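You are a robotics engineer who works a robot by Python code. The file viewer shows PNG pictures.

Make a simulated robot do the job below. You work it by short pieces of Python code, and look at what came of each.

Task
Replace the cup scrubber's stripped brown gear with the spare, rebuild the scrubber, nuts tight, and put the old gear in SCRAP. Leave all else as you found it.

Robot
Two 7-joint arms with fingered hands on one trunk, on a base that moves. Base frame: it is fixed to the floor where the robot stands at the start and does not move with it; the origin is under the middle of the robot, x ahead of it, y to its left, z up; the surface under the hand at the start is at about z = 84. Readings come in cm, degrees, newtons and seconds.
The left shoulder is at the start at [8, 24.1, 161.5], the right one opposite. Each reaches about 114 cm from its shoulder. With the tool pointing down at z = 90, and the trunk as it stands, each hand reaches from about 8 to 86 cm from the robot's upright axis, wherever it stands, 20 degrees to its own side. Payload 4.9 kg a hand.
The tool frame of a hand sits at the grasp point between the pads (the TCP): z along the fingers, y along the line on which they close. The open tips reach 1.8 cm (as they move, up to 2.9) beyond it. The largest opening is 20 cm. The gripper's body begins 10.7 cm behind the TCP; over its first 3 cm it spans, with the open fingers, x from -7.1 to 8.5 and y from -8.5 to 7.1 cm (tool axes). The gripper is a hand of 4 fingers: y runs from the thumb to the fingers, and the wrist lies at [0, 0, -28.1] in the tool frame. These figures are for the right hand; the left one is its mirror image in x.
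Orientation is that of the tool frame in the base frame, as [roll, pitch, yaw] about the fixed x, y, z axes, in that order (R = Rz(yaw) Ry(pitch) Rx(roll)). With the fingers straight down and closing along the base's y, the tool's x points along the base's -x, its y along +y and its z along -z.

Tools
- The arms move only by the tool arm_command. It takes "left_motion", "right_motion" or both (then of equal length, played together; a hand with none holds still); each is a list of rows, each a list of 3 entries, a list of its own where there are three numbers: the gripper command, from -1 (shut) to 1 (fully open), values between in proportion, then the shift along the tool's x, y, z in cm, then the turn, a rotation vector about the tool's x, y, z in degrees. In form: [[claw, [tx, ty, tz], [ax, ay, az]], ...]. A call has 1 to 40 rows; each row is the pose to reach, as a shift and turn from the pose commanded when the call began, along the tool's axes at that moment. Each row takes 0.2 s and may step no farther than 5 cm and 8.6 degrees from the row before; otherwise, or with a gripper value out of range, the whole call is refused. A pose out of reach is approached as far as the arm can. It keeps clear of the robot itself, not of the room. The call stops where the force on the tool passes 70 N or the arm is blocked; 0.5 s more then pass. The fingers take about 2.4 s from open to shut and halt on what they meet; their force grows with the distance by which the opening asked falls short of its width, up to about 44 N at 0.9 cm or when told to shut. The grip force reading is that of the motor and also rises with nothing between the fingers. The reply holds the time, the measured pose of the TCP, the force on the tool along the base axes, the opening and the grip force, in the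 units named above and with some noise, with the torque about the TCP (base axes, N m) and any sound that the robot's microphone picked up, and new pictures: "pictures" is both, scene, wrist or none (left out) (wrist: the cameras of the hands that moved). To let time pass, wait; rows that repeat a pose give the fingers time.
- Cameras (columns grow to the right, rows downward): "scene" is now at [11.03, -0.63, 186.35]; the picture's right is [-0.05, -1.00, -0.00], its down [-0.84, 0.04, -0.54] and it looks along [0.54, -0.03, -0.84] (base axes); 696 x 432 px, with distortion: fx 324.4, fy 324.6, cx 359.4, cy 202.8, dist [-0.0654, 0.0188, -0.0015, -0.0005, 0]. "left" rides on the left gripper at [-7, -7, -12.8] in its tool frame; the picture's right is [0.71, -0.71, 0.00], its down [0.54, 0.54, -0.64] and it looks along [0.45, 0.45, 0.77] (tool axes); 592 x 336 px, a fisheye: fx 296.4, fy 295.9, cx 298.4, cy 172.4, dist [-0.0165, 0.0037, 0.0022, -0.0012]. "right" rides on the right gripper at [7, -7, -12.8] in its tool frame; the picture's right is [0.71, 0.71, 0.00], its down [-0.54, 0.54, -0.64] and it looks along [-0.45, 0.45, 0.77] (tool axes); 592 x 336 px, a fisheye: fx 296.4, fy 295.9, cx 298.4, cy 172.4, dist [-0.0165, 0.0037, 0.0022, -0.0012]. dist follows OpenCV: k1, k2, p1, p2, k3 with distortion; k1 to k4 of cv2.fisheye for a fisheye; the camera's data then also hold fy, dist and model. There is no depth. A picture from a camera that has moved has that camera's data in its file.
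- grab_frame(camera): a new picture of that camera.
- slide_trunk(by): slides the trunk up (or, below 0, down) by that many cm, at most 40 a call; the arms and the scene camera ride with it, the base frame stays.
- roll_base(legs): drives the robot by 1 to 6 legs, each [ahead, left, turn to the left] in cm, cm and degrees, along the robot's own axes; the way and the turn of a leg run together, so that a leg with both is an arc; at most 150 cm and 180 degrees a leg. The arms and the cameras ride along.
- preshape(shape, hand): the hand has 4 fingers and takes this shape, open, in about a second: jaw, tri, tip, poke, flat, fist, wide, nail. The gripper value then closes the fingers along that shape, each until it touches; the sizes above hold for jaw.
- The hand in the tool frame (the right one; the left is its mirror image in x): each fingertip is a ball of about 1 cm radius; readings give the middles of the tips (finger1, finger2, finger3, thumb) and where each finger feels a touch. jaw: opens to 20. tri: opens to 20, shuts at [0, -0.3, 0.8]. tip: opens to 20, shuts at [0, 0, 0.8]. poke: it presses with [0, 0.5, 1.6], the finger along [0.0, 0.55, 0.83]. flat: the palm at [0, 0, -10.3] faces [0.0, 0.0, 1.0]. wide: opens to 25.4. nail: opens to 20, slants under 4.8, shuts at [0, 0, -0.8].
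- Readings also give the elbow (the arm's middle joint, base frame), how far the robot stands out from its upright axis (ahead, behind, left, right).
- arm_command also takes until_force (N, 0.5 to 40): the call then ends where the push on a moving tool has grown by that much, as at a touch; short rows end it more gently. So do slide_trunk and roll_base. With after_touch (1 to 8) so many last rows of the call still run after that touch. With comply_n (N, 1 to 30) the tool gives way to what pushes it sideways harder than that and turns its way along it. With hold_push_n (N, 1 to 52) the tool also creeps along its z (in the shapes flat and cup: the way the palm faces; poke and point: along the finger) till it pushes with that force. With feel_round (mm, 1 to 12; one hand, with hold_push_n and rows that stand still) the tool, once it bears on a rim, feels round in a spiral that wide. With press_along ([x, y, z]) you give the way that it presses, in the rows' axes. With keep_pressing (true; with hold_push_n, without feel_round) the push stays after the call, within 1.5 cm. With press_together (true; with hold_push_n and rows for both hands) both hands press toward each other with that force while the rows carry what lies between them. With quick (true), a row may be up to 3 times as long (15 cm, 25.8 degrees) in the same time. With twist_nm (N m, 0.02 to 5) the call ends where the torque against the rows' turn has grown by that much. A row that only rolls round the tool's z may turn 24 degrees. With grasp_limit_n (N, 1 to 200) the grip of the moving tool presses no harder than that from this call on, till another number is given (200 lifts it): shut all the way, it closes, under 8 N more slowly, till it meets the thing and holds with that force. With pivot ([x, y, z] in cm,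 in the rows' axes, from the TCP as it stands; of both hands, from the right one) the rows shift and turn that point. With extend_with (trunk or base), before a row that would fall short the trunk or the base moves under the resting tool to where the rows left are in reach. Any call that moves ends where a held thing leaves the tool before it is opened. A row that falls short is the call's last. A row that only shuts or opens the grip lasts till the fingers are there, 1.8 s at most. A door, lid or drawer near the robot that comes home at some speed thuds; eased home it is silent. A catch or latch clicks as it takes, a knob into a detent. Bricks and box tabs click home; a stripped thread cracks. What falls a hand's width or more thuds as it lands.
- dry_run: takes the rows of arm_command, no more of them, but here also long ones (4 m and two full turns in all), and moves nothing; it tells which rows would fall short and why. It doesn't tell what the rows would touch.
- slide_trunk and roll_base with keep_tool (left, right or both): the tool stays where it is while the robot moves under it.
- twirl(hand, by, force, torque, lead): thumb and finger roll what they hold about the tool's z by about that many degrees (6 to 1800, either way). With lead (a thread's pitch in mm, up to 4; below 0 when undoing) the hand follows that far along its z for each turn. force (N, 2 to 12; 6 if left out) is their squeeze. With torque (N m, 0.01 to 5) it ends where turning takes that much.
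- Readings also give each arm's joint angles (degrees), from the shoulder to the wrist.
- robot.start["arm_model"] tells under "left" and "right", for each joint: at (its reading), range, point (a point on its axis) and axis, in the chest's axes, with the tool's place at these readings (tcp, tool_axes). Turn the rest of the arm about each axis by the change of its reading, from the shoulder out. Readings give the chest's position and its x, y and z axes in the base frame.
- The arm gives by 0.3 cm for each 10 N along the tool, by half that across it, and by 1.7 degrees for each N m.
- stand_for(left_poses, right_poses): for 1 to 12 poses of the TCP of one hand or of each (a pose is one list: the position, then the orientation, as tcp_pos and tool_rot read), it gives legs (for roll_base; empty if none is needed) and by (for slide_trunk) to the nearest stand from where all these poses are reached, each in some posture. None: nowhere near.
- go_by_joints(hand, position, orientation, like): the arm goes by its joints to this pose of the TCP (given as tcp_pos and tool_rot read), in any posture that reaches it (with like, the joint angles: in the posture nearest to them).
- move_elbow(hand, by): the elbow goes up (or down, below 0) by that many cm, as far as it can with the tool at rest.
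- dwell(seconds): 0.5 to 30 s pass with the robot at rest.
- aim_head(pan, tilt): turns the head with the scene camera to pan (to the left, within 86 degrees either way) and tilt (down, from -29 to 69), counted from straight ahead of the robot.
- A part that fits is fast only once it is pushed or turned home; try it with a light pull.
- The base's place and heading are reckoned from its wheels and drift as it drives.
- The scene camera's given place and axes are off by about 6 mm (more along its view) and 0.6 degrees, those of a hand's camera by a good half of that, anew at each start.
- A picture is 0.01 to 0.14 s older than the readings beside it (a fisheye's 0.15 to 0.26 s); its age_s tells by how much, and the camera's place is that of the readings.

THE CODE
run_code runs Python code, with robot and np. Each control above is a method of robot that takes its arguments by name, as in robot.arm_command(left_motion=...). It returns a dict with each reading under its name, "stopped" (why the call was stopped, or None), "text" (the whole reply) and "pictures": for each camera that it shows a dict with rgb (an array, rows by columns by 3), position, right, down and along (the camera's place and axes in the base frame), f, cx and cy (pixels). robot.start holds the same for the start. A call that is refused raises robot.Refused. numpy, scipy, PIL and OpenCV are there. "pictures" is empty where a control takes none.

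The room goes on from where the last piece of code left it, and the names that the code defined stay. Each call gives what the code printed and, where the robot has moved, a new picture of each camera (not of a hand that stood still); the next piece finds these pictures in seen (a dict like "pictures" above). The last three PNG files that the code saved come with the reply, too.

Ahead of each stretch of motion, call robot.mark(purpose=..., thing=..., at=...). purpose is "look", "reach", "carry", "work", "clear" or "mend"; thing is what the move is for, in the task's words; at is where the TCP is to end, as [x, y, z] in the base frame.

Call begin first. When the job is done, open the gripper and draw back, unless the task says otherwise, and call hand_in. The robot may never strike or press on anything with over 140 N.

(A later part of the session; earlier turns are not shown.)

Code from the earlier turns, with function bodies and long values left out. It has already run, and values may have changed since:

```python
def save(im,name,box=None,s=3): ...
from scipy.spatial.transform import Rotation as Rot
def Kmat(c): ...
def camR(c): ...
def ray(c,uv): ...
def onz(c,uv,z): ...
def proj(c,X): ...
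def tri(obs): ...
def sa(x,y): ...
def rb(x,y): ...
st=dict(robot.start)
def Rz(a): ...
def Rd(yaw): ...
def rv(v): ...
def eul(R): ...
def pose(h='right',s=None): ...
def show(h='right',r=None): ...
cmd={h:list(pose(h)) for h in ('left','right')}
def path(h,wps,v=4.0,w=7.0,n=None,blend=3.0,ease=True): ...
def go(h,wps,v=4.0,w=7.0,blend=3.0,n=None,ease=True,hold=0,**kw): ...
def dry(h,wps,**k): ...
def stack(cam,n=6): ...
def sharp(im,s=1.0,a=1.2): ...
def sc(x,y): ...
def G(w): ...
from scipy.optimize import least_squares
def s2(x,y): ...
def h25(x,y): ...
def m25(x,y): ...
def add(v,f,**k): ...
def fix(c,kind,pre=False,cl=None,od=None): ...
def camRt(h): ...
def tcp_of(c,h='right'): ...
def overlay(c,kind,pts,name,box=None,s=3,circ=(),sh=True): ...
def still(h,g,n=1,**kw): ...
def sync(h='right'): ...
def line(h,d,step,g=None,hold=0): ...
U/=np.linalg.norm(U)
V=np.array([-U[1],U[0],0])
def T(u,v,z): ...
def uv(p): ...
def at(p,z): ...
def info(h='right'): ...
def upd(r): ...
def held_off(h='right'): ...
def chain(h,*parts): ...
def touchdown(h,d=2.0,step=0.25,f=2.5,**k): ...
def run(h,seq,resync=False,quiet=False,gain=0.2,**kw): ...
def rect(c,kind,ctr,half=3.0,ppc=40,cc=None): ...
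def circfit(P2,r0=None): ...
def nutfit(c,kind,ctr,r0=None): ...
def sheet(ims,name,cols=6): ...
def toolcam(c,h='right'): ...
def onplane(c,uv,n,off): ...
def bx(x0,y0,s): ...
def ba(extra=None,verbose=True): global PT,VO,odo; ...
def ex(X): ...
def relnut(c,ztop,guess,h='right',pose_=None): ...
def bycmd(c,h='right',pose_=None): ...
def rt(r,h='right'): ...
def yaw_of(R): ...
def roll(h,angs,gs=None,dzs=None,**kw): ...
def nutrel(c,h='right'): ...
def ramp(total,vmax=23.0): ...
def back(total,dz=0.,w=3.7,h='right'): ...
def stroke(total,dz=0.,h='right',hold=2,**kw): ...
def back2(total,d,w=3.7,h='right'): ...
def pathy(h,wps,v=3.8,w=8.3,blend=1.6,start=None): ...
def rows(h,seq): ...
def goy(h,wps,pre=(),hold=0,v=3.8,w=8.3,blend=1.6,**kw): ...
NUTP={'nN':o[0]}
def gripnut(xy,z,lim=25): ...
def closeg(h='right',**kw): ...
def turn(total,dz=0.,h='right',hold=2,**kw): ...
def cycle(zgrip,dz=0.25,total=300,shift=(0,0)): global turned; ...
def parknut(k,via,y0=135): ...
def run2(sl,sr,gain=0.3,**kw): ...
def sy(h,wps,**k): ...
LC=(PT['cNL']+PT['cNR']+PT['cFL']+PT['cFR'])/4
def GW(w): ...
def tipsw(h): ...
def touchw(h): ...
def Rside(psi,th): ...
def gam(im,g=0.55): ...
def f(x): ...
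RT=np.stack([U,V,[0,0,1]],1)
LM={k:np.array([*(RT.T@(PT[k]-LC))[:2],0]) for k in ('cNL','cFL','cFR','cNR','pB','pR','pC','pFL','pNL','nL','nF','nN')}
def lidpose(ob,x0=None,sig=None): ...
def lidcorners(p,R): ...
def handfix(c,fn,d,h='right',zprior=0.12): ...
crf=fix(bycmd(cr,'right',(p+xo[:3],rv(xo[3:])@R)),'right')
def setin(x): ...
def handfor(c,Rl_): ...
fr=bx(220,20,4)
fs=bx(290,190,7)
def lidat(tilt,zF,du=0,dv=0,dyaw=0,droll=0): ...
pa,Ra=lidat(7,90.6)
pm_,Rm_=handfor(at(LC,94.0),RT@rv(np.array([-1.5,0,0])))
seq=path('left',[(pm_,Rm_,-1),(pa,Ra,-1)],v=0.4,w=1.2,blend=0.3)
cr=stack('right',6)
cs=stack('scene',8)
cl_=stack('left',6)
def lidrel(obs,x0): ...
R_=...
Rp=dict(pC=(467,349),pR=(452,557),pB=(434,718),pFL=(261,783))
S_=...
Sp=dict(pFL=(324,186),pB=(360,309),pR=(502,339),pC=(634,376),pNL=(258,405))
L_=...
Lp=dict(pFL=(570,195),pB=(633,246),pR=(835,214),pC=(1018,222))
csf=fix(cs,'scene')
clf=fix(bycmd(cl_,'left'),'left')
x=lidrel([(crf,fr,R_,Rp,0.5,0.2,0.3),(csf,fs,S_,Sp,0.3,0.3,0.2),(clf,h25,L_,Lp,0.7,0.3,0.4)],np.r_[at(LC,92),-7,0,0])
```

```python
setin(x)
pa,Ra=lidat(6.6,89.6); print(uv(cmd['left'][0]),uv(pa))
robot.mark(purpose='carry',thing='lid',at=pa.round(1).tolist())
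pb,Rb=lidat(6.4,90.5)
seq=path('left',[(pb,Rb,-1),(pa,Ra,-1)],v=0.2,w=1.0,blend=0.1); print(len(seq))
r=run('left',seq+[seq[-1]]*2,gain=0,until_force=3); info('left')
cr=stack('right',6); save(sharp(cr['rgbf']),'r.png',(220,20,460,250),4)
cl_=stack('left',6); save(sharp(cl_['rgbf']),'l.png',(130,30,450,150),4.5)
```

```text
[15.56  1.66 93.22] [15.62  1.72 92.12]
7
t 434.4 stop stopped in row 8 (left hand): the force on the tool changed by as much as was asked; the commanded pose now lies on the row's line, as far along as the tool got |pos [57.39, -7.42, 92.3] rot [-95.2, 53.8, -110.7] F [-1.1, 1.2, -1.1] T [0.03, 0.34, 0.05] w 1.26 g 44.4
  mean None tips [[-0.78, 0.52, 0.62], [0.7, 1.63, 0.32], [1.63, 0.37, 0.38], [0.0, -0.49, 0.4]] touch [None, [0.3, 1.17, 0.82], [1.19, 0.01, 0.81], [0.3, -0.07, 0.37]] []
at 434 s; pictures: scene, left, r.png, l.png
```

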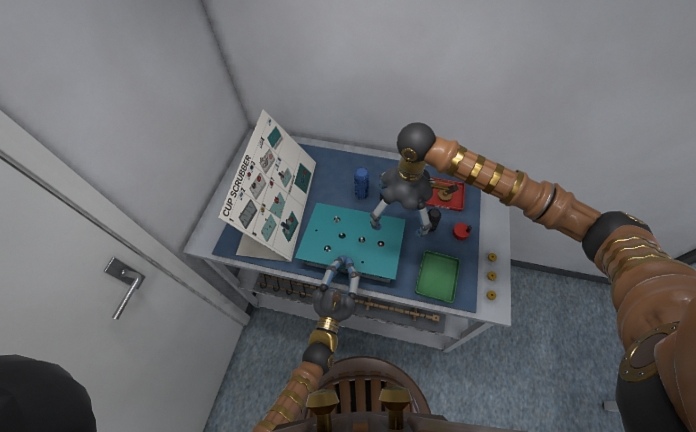

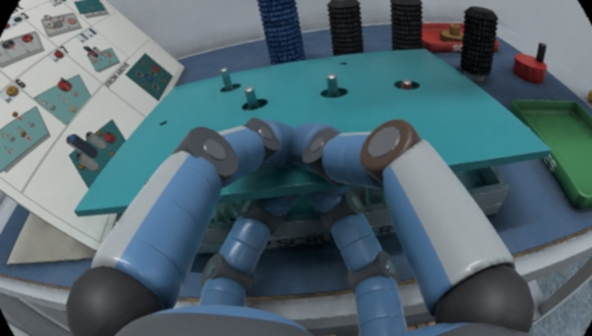

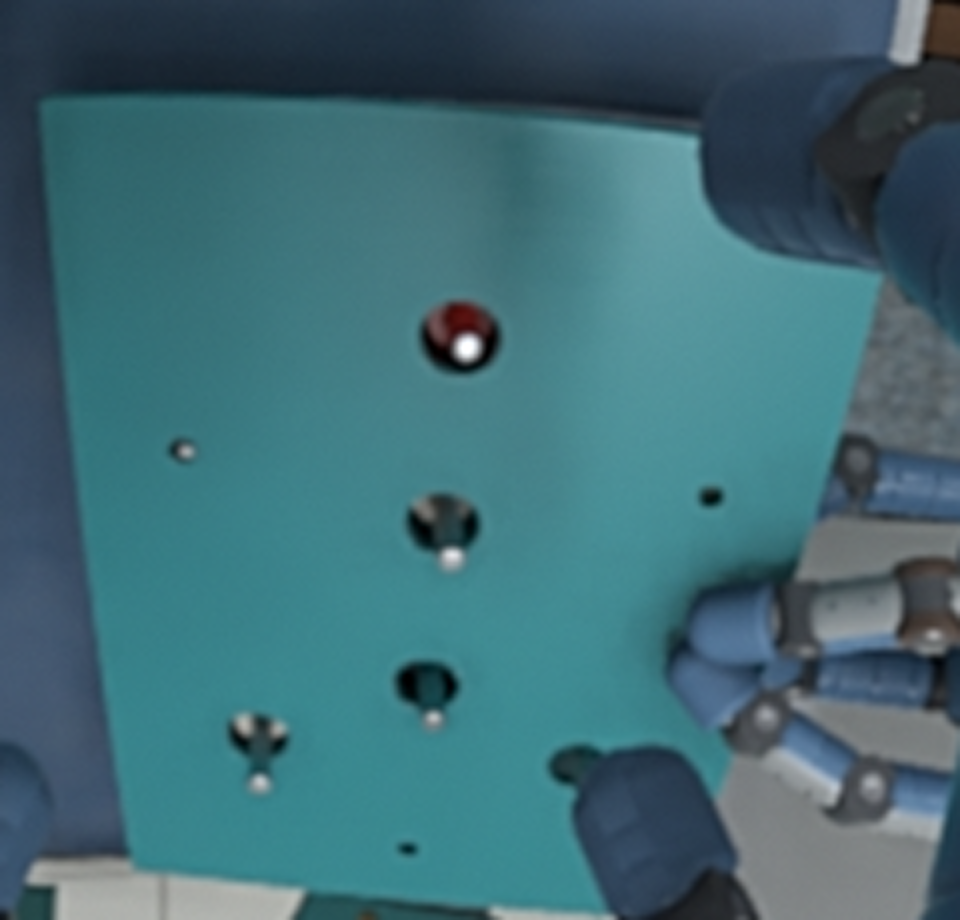

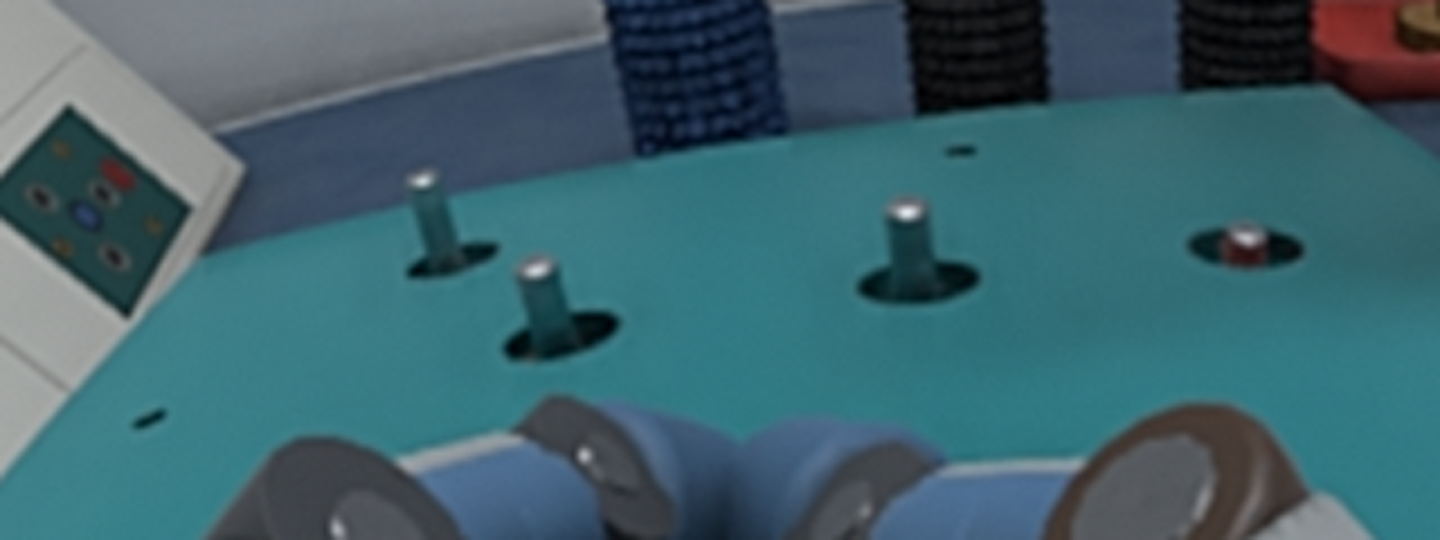

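```python
cs=stack('scene',8); save(sharp(cs['rgbf']),'s.png',(290,190,420,300),7)
R_=dict(pC=(461,337),pR=(443,522),pB=(427,684),pFL=(258,734),nF=(182,450),nN=(711,497),nL=(407,849),cFR=(40,100),cFL=(133,867))
Rp=dict(pC=(466,348),pR=(452,557),pB=(434,718),pFL=(261,783))
fl=bx(130,30,4.5)
L_=dict(pFL=(452,261),pB=(562,336),pR=(919,283),pC=(1246,247),nF=(960,151),nL=(150,419),cFR=(1329,85),cFL=(203,260))
Lp=dict(pFL=(422,178),pB=(535,267),pR=(907,209),pC=(1247,235))
clf=fix(bycmd(cl_,'left'),'left')
x=lidrel([(crf,fr,R_,Rp,0.4,0.2,0.3),(clf,fl,L_,Lp,0.5,0.3,0.4)],np.r_[at(LC,91),-7,0,0])
print(uv(cmd['left'][0]),uv(pose('left')[0]),tipsw('left'))
save(sharp(cr['rgbf']),'r.png',(250,115,285,150),20)
save(gam(sharp(cl_['rgbf'])),'l.png',(180,150,420,300),5)
```

```text
lid [15.62 11.23 91.28] [-6.54 -0.41 -0.01] rms 0.63 sd [0.03 0.03 0.03 0.29 0.18 0.17]
cams [[-0.16 -0.07 -0.07  0.12 -0.13 -0.16]
 [ 0.32 -0.16  0.02 -0.07  0.17 -0.26]]
   nF off [0.08 0.07] underside z 89.93
   nL off [0.08 0.12] underside z 90.69
   nN off [0.07 0.17] underside z 91.7
   pFL off [0.08 0.08] underside z 90.08
   pC off [0.08 0.12] underside z 90.85
[15.62  1.72 92.31] [15.73  1.85 92.3 ] [[14.85  2.5  92.59]
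 [14.82  2.1  90.76]
 [16.39  2.14 90.75]
 [16.13  2.26 92.57]]
at 434 s; pictures: s.png, r.png, l.png
```

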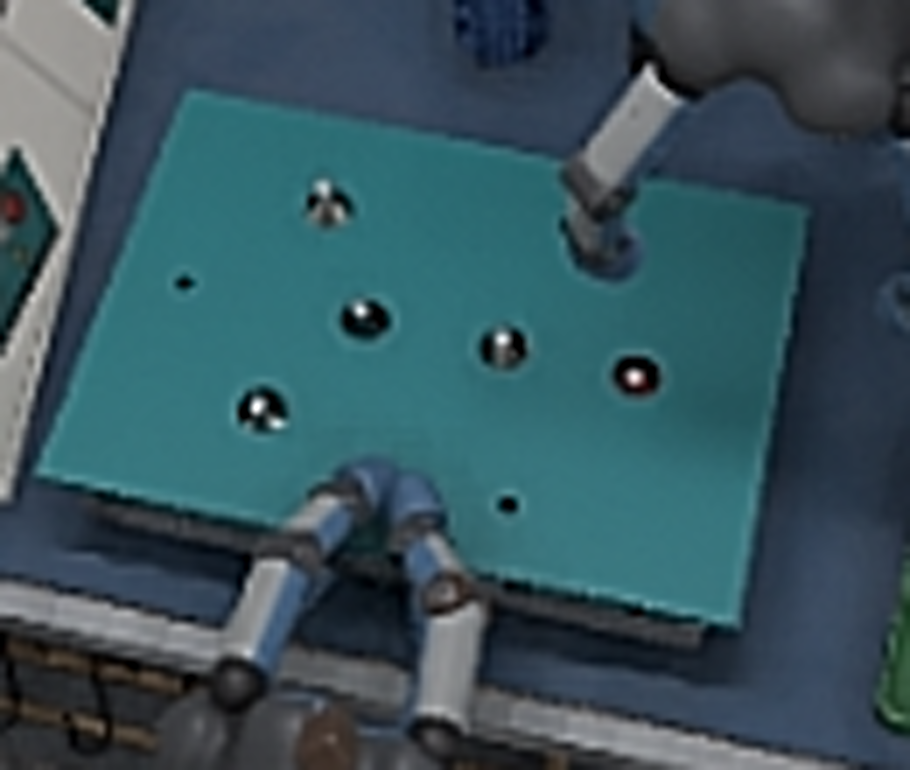

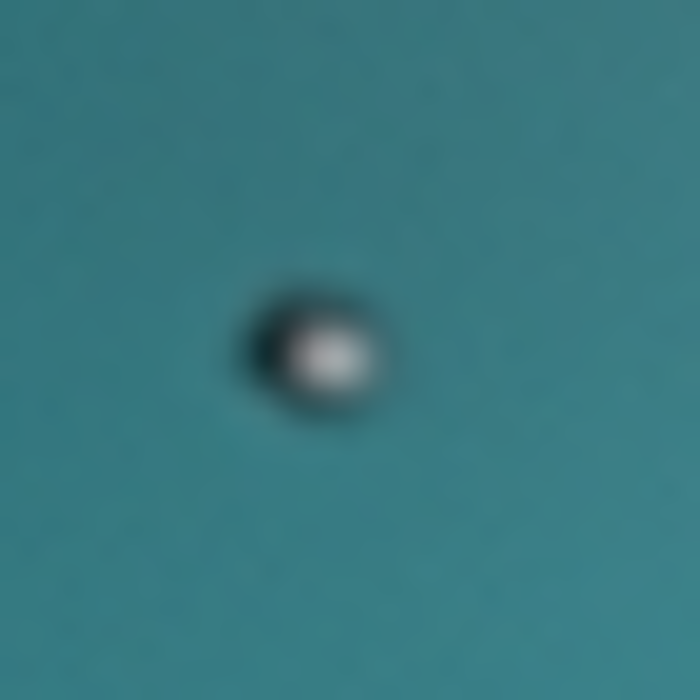

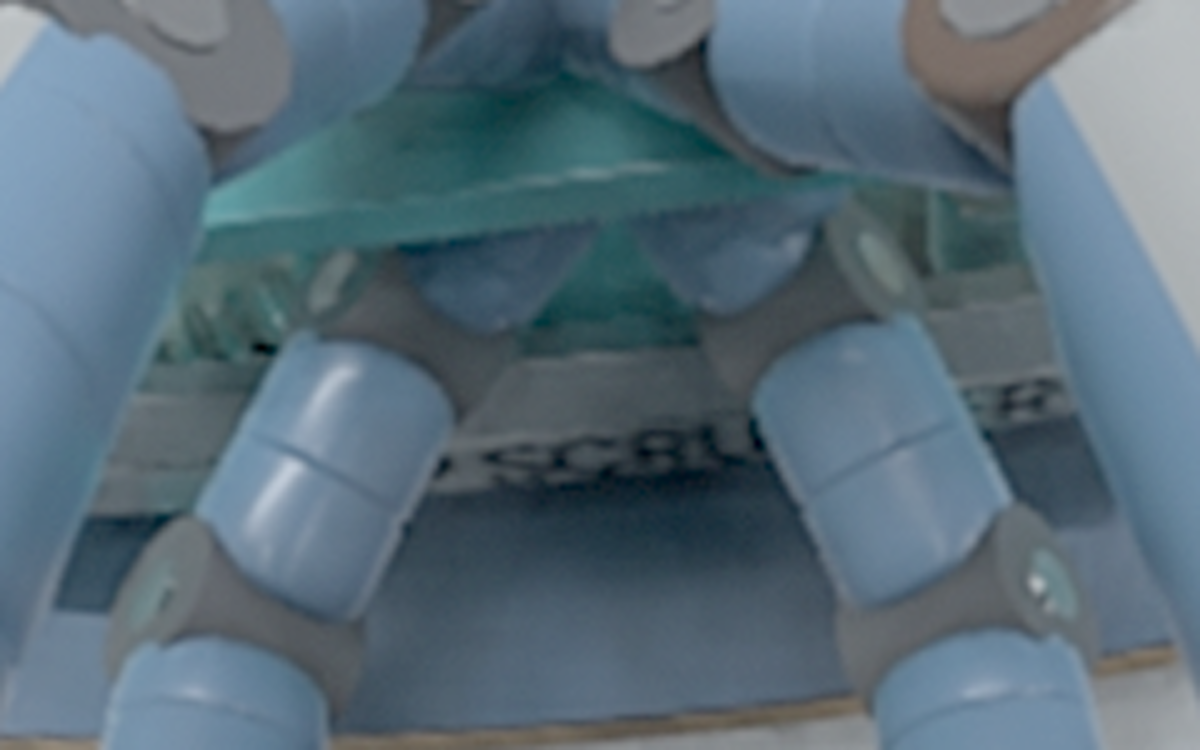

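```python
setin(x)
pb,Rb=lidat(6.9,89.9,droll=-0.8,dv=-0.02); pa,Ra=lidat(8.0,89.5,droll=-2.3,dv=-0.03); print(uv(cmd['left'][0]),uv(pb),uv(pa),lidcorners(pa,Ra))
robot.mark(purpose='carry',thing='lid',at=pa.round(1).tolist())
seq=path('left',[(pb,Rb,-1),(pa,Ra,-1)],v=0.1,w=0.4,blend=0.05); print(len(seq))
r=run('left',seq+[seq[-1]]*2,gain=0); info('left')
cr=stack('right',6); save(sharp(cr['rgbf']),'r.png',(220,20,460,250),4)
cl_=stack('left',6); save(sharp(cl_['rgbf']),'l.png',(130,30,450,150),4.5)
```

```text
[15.62  1.72 92.31] [15.53  1.64 92.36] [15.49  1.67 92.16] [[-0.1   0.07 91.81]
 [-0.08 22.17 88.7 ]
 [31.11 22.13 89.97]
 [31.12  0.25 93.05]]
7
t 437.4 stop None |pos [57.38, -7.26, 92.04] rot [-97.2, 51.8, -112.3] F [0.2, -0.8, -3.6] T [0.04, 0.4, 0.03] w 1.26 g 44.1
  mean [-0.02, -0.58, -2.89] tips [[-0.78, 0.52, 0.62], [0.7, 1.63, 0.32], [1.63, 0.37, 0.38], [0.0, -0.49, 0.4]] touch [None, [0.29, 1.23, 0.74], [1.21, -0.04, 0.73], [0.22, -0.13, 0.38]] []
at 437 s; pictures: scene, r.png, l.png
```

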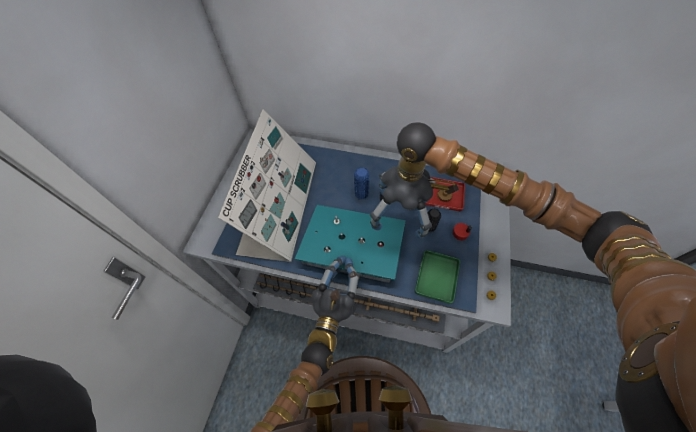

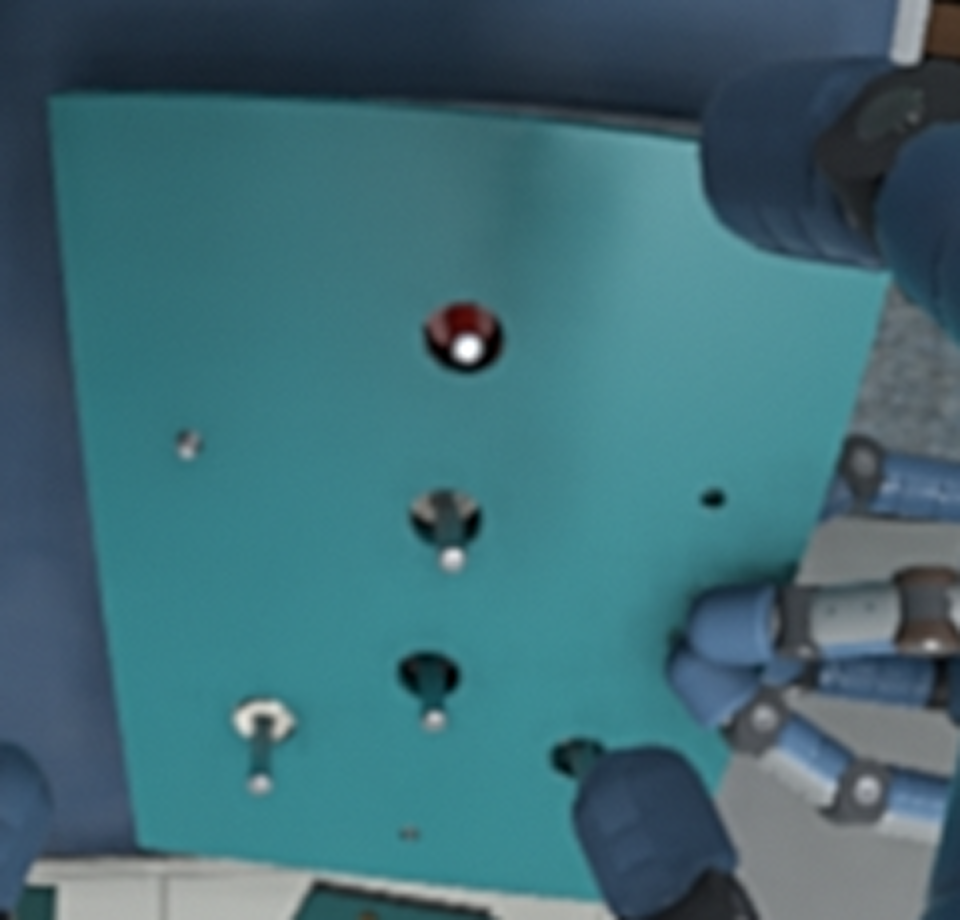

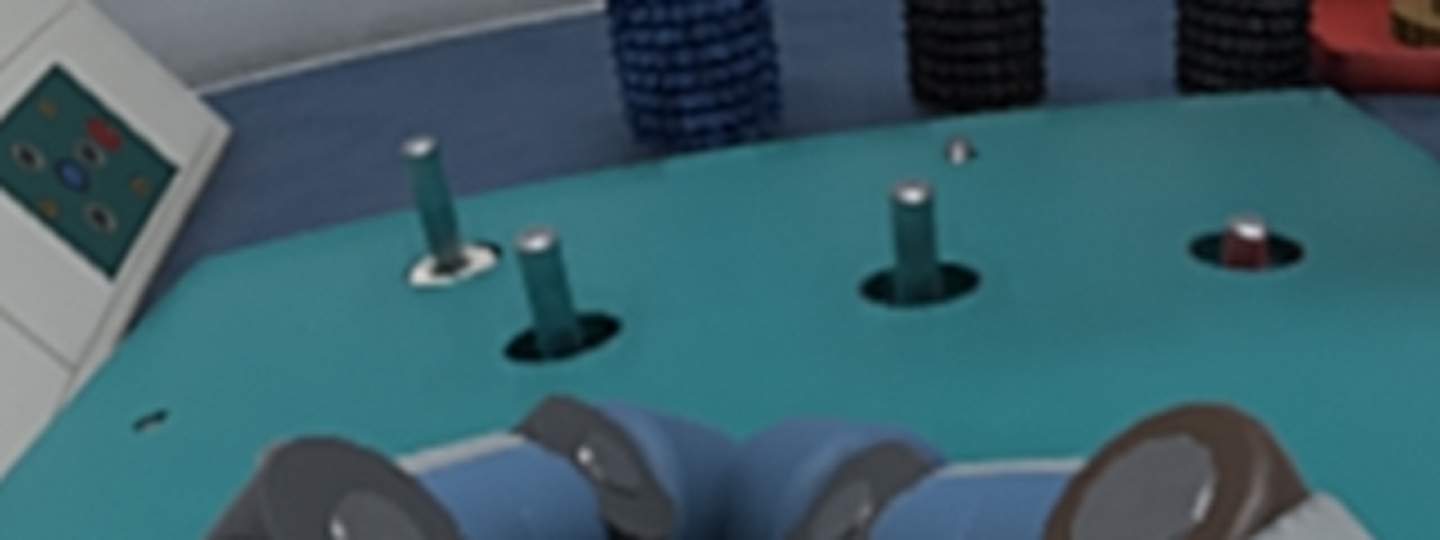

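```python
p0,R0=cmd['left']; pe=T(15.55,1.2,91.6); Re=Rside(0,10)
robot.mark(purpose='carry',thing='lid',at=T(15.55,-0.83,89.25).round(1).tolist())
dr=Rot.from_matrix(R0.T@Re).as_rotvec(degrees=True); print(dr)
seq=[]
for sv,sz,sr,w in [(0.05,0,0,1.3),(0.2,0,0.05,1.7),(0.4,0.05,0.25,2.1),(0.6,0.2,0.5,2.5),(0.8,0.5,0.75,2.9),(1,1,1,3.3),(1,1,1,3.4),(1,1,1,3.4)]:
    p=p0+sv*(pe-p0); p[2]=p0[2]+sz*(pe[2]-p0[2]); seq.append((p,R0@rv(dr*sr),G(w)))
r=run('left',seq,gain=0); info('left'); print(tipsw('left'),touchw('left'))
cr=stack('right',6); save(sharp(cr['rgbf']),'r.png',(220,20,460,250),4)
cl_=stack('left',6); save(sharp(cl_['rgbf']),'l.png',None,2.5)
```

```text
[-3.75  3.66 -6.93]
t 444.0 stop None |pos [56.65, -7.18, 91.92] rot [-103.8, 44.5, -115.6] F [-5.9, 2.7, 12.5] T [0.19, 0.23, 0.02] w 3.97 g 0.1
  mean [-5.71, 2.04, 11.93] tips [[-2.67, 0.08, 0.78], [-0.03, 3.37, 0.81], [3.36, -0.07, 0.84], [-0.06, -2.58, 0.79]] touch [None, [0.47, 4.8, 0.54], [4.69, 0.37, 0.56], None] []
[[13.76  2.16 93.6 ]
 [13.28  1.47 89.47]
 [18.11  1.5  89.47]
 [17.49  2.17 93.61]] [None, [12.61, 0.97, 88.17], [18.73, 1.01, 88.28], None]
at 444 s; pictures: scene, left, r.png, l.png
```

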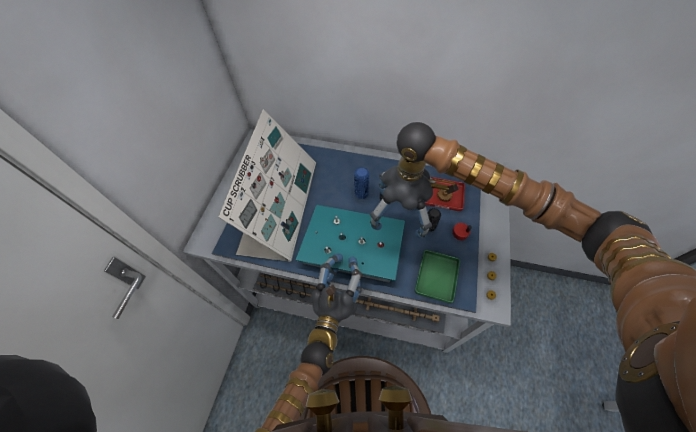

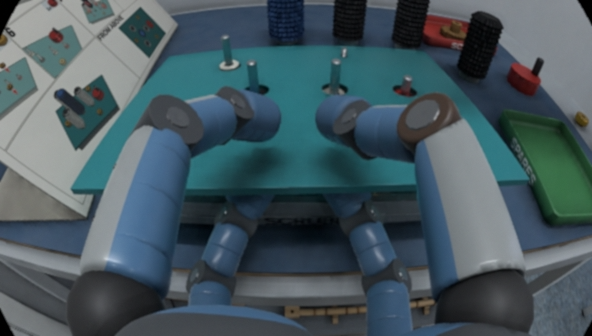

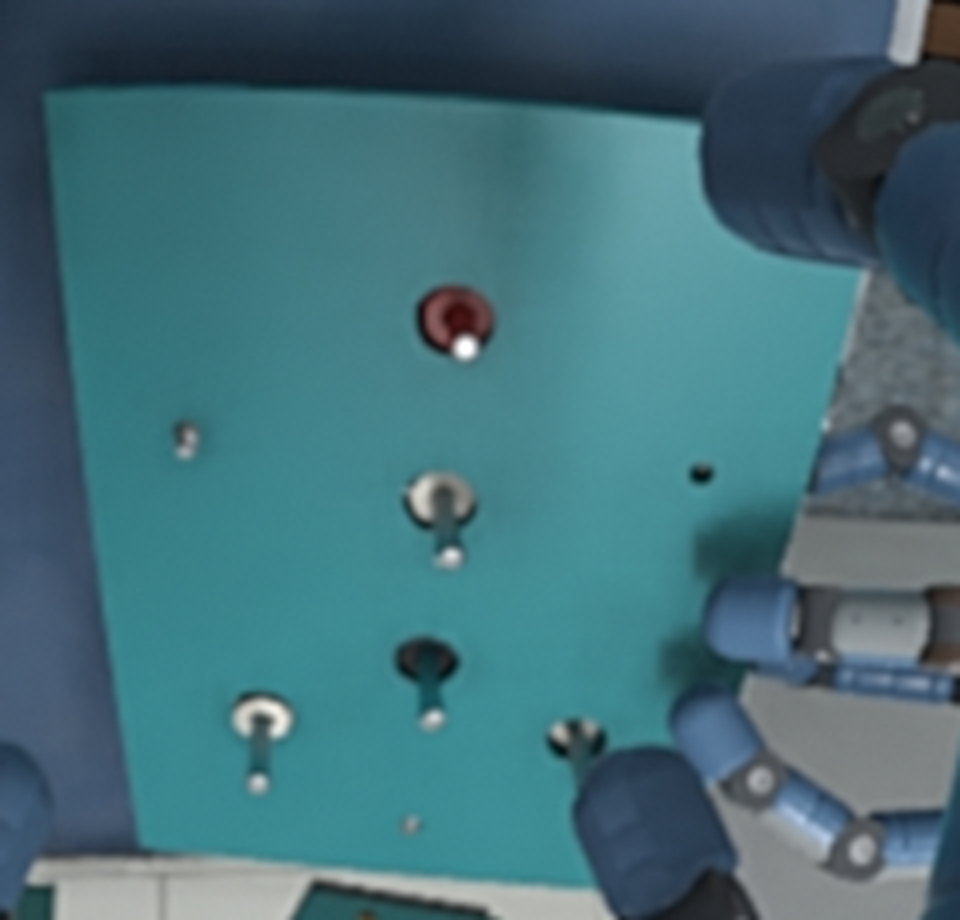

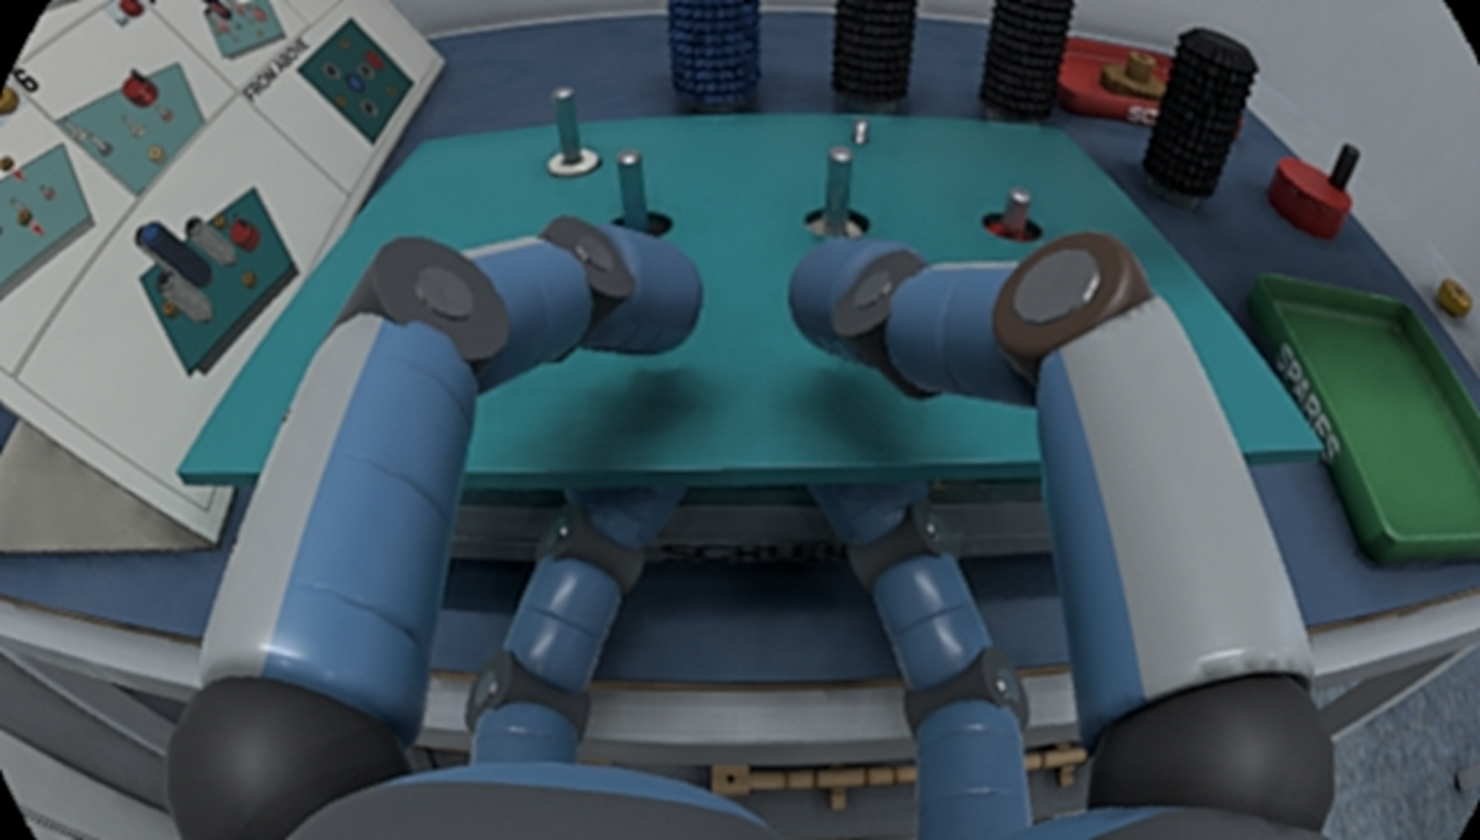

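```python
Re=Rside(0,10); g=G(3.4)
seq=[(T(15.55,v,z),Re,g) for v,z in [(1.05,91.9),(0.7,92.0),(0.3,92.0),(-0.1,91.9),(-0.45,91.65)]]
r=run('left',seq+[seq[-1]],gain=0); info('left'); print(tipsw('left'),touchw('left'))
cr=stack('right',4); save(sharp(cr['rgbf']),'r.png',(220,20,460,250),4)
```

```text
resid [0.19 0.02 0.03] cam [ 0.16  0.07 -0.01]
t 445.7 stop None |pos [55.41, -6.6, 91.68] rot [-103.6, 44.4, -115.4] F [-0.6, 0.8, -0.8] T [0.11, 0.0, 0.04] w 4.06 g 0.0
  mean None tips [[-2.67, 0.08, 0.78], [0.06, 3.78, 0.89], [3.54, 0.07, 0.91], [-0.06, -2.58, 0.79]] touch [None, [0.71, 4.18, 1.88], [3.12, -0.48, 0.84], None] []
[[13.54  0.8  93.36]
 [12.84  0.14 88.86]
 [17.92  0.19 89.  ]
 [17.26  0.81 93.38]] [None, [13.01, 0.99, 87.96], [18.01, 0.24, 89.69], None]
at 446 s; pictures: scene, left, r.png
```

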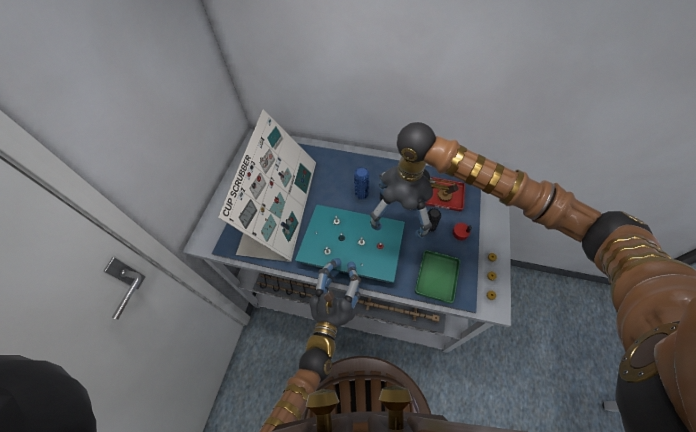

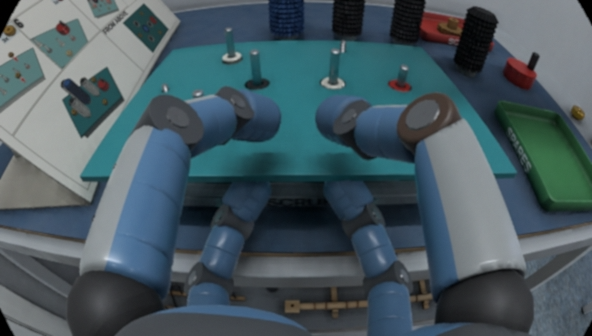

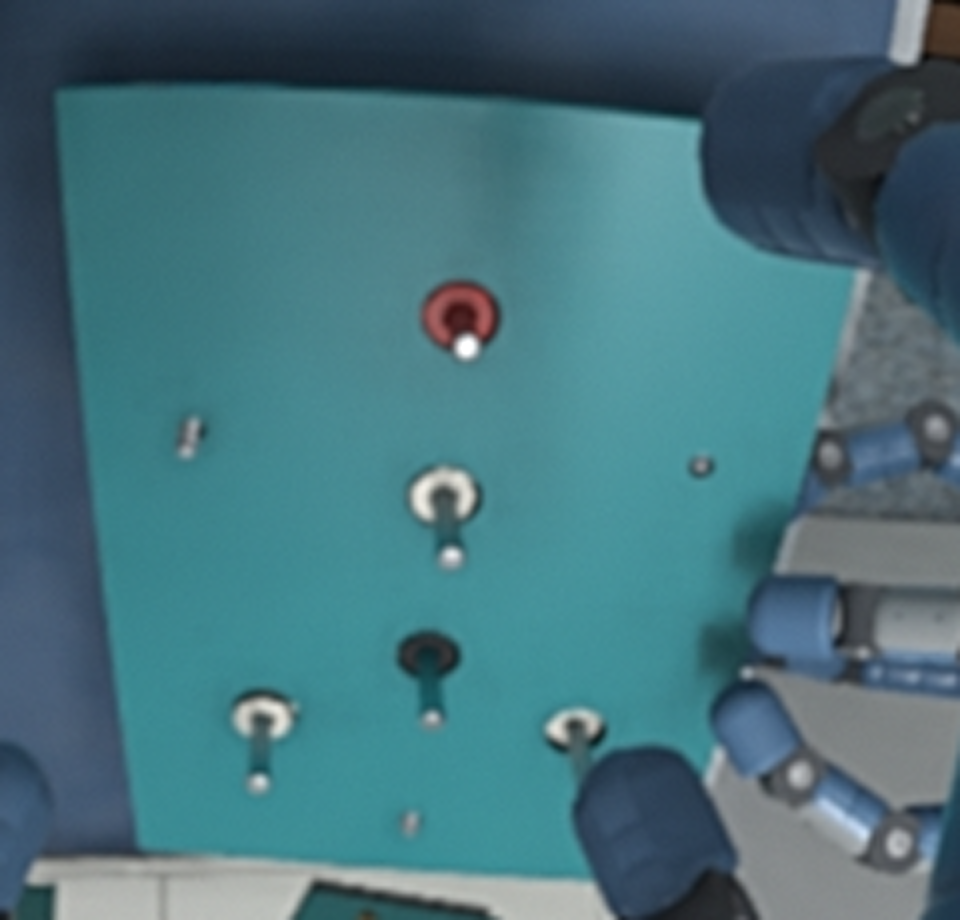

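```python
print(st['left_elbow'])
seq=[(T(15.55,v,z),Re,g) for v,z in [(-0.72,91.4),(-0.88,91.0),(-0.98,90.6),(-1.03,90.25),(-1.1,89.95),(-1.35,89.75),(-1.9,89.75),(-2.8,89.95)]]
r=run('left',seq,gain=0); info('left'); print(tipsw('left'),touchw('left'))
if not r['stopped']:
    pr=T(13,-13,93); robot.mark(purpose='clear',thing='lid',at=pr.round(1).tolist())
    r=go('left',[(T(15.3,-5.5,90.6),Re,g),(pr,Rside(0,3),G(5))],v=3,blend=1.5,hold=1); print(st['left_elbow'])
cr=stack('right',6); save(sharp(cr['rgbf']),'r.png',(220,20,460,250),4)
cl_=stack('left',6); save(sharp(cl_['rgbf']),'l.png',None,2.5)
cs=stack('scene',8); save(sharp(cs['rgbf']),'s.png',(290,190,420,300),7)
```

```text
[-1.35, 16.9, 120.64]
  resid [ 0.07 -0.05 -0.06] cam [ 0.01 -0.01  0.05]
t 448.0 stop None |pos [53.03, -6.03, 89.89] rot [-103.5, 44.3, -115.5] F [0.4, 0.7, 0.0] T [-0.01, -0.03, 0.0] w 3.62 g 0.1
  mean None tips [[-2.67, 0.08, 0.78], [-0.01, 2.66, 0.81], [2.93, 0.03, 0.8], [-0.06, -2.58, 0.79]] touch None []
[[13.64 -1.64 91.57]
 [13.69 -2.23 87.91]
 [17.62 -2.29 87.69]
 [17.36 -1.64 91.6 ]] []
  resid [-0.12  0.04 -0.16] cam [-0.02  0.23 -0.09]
t 450.0 stop None |pos [43.73, -0.71, 92.84] rot [-94.1, 45.1, -109.2] F [-0.3, -0.1, 1.1] T [0.0, 0.02, -0.02] w 4.96 g 0.1
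[-6.72, 22.81, 124.63]
at 450 s; pictures: scene, left, r.png, l.png, s.png
```

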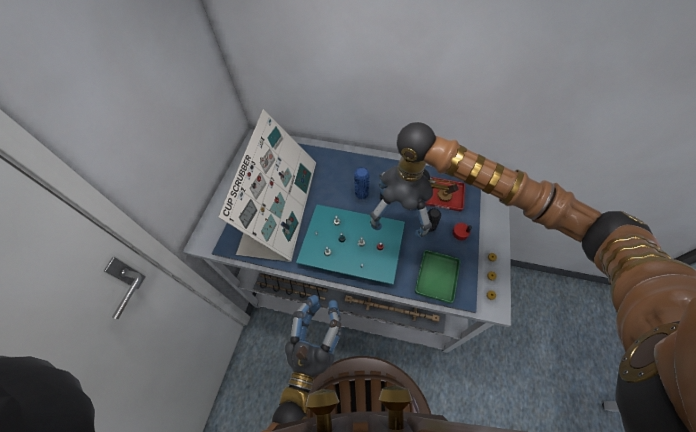

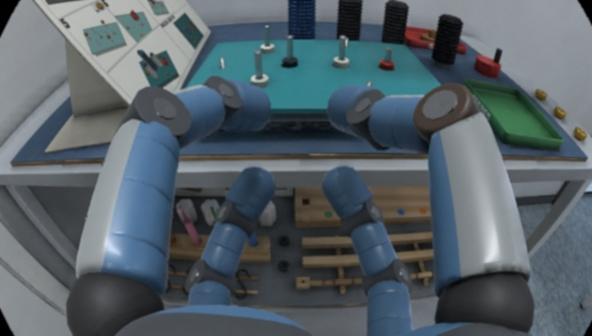

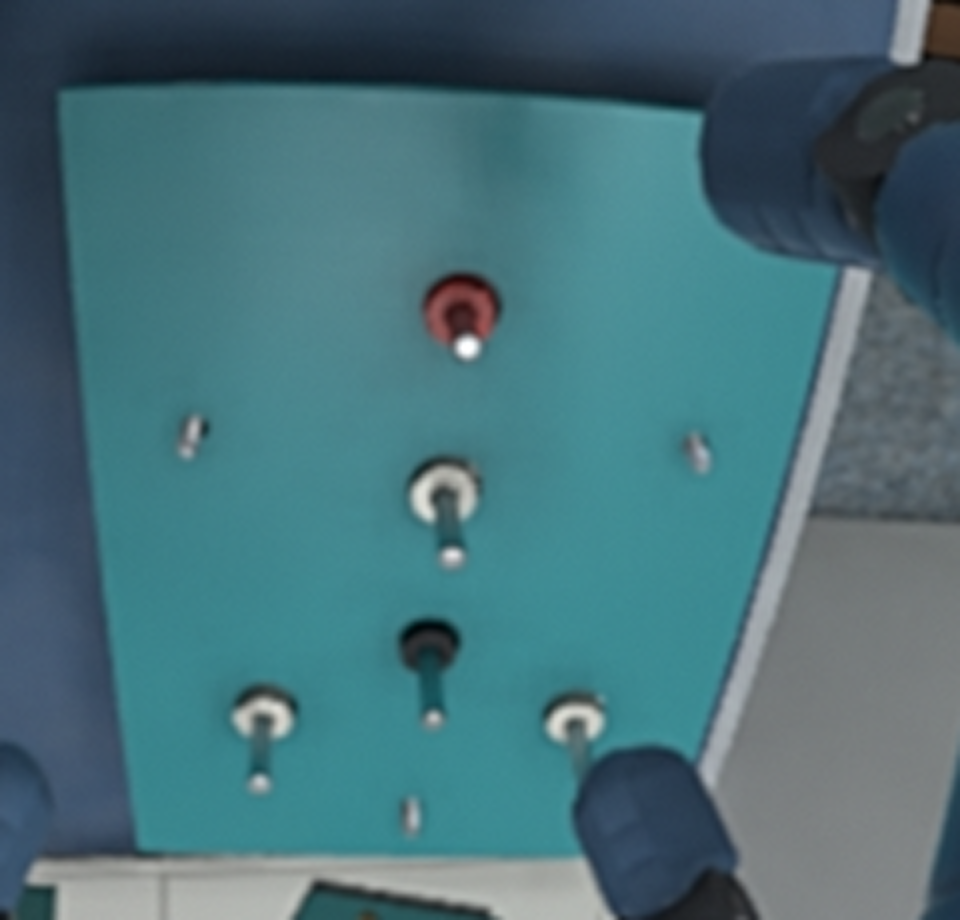

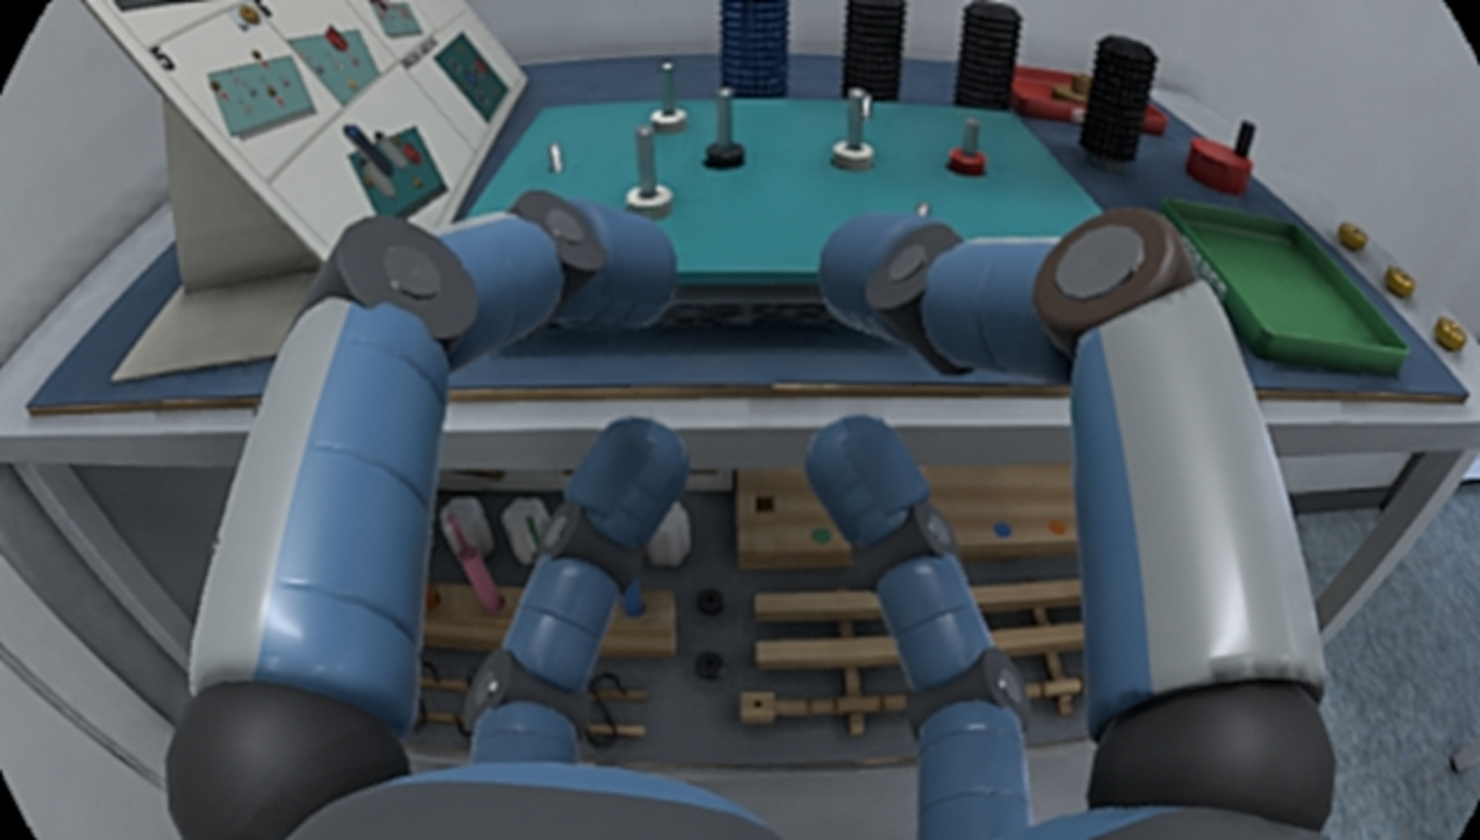

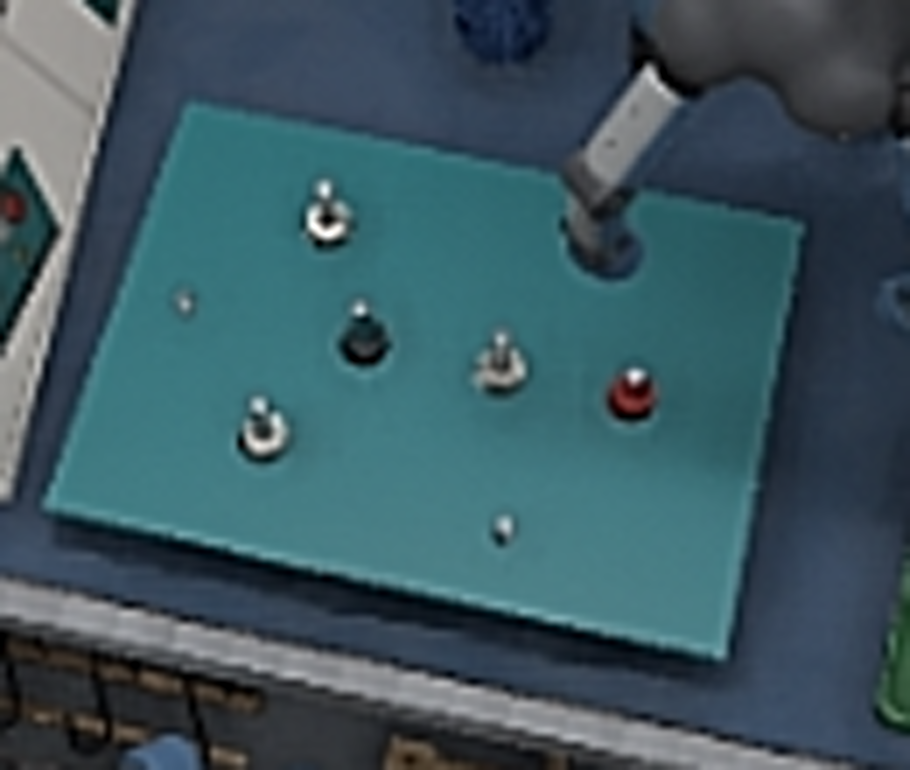

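```python
overlay(cs,'scene',[PT[k] for k in ('cNL','cFL','cFR','cNR','pB','pR','pC','pFL','pNL','sF','sL','sN')],'s.png',(290,190,420,300),7)
print({k:uv(at(v,0)) for k,v in NUTP.items()})
for k in NUTP:
    o,im=nutfit(cs,'scene',at(NUTP[k],85.4)); print(k,NUTP[k],o)
n=at(NUTP['nL'],85.95)
robot.mark(purpose='reach',thing='nut',at=n.round(1).tolist())
r=goy('right',[(at(n,99)-6*U,29.2,G(5)),(at(n,93),29.2,G(4.2)),(at(n,88.6),29.2,G(4.2))],hold=1,blend=2.0)
cr=stack('right',4); o,im=relnut(cr,85.4,n); print(o, cmd['right'][0]); save(im,'n.png',None,3); save(sharp(cr['rgbf']),'r.png',None,2)
```

```text
{'nN': array([61.95,  3.96,  0.  ]), 'nF': array([61.67, 10.45,  0.  ]), 'nL': array([61.86, 17.1 ,  0.  ])}
nN [ 46.82 -52.47  85.4 ] (array([ 46.9 , -52.44,  85.4 ]), np.float64(1.5198419128467822), np.float64(0.05622031799829896))
nF [ 53.14 -53.96  85.4 ] (array([ 53.04, -54.27,  85.4 ]), np.float64(1.581576368553209), np.float64(0.0431191381394751))
nL [ 59.49 -55.97  85.4 ] (array([ 59.52, -56.08,  85.4 ]), np.float64(1.5705676686923042), np.float64(0.056945985754572215))
  resid [-0.11 -0.06 -0.04] cam [-0.15  0.05  0.02]
t 453.7 stop None |pos [59.38, -56.03, 88.56] rot [-179.6, 0.6, -150.9] F [-0.2, -0.1, -0.4] T [-0.03, 0.01, 0.02] w 4.12 g 0.1
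(array([ 59.56, -55.61,  85.4 ]), np.float64(1.4673376474076851), np.float64(0.027385357665207555)) [ 59.46 -55.97  88.6 ]
Traceback (most recent call last):
  File "code113", line 8, in <module>
    cr=stack('right',4); o,im=relnut(cr,85.4,n); print(o, cmd['right'][0]); save(im,'n.png',None,3); save(sharp(cr['rgbf']),'r.png',None,2)
                                                                            ~~~~^^^^^^^^^^^^^^^^^^^
  File "code1", line 11, in save
    Image.fromarray(cv2.resize(np.ascontiguousarray(im),None,fx=s,fy=s,interpolation=cv2.INTER_CUBIC)).save(name)
    ~~~~~~~~~~~~~~~^^^^^^^^^^^^^^^^^^^^^^^^^^^^^^^^^^^^^^^^^^^^^^^^^^^^^^^^^^^^^^^^^^^^^^^^^^^^^^^^^^^
TypeError: Cannot handle this data type: (1, 1, 3), <f4
at 454 s; pictures: scene, right, s.png
```

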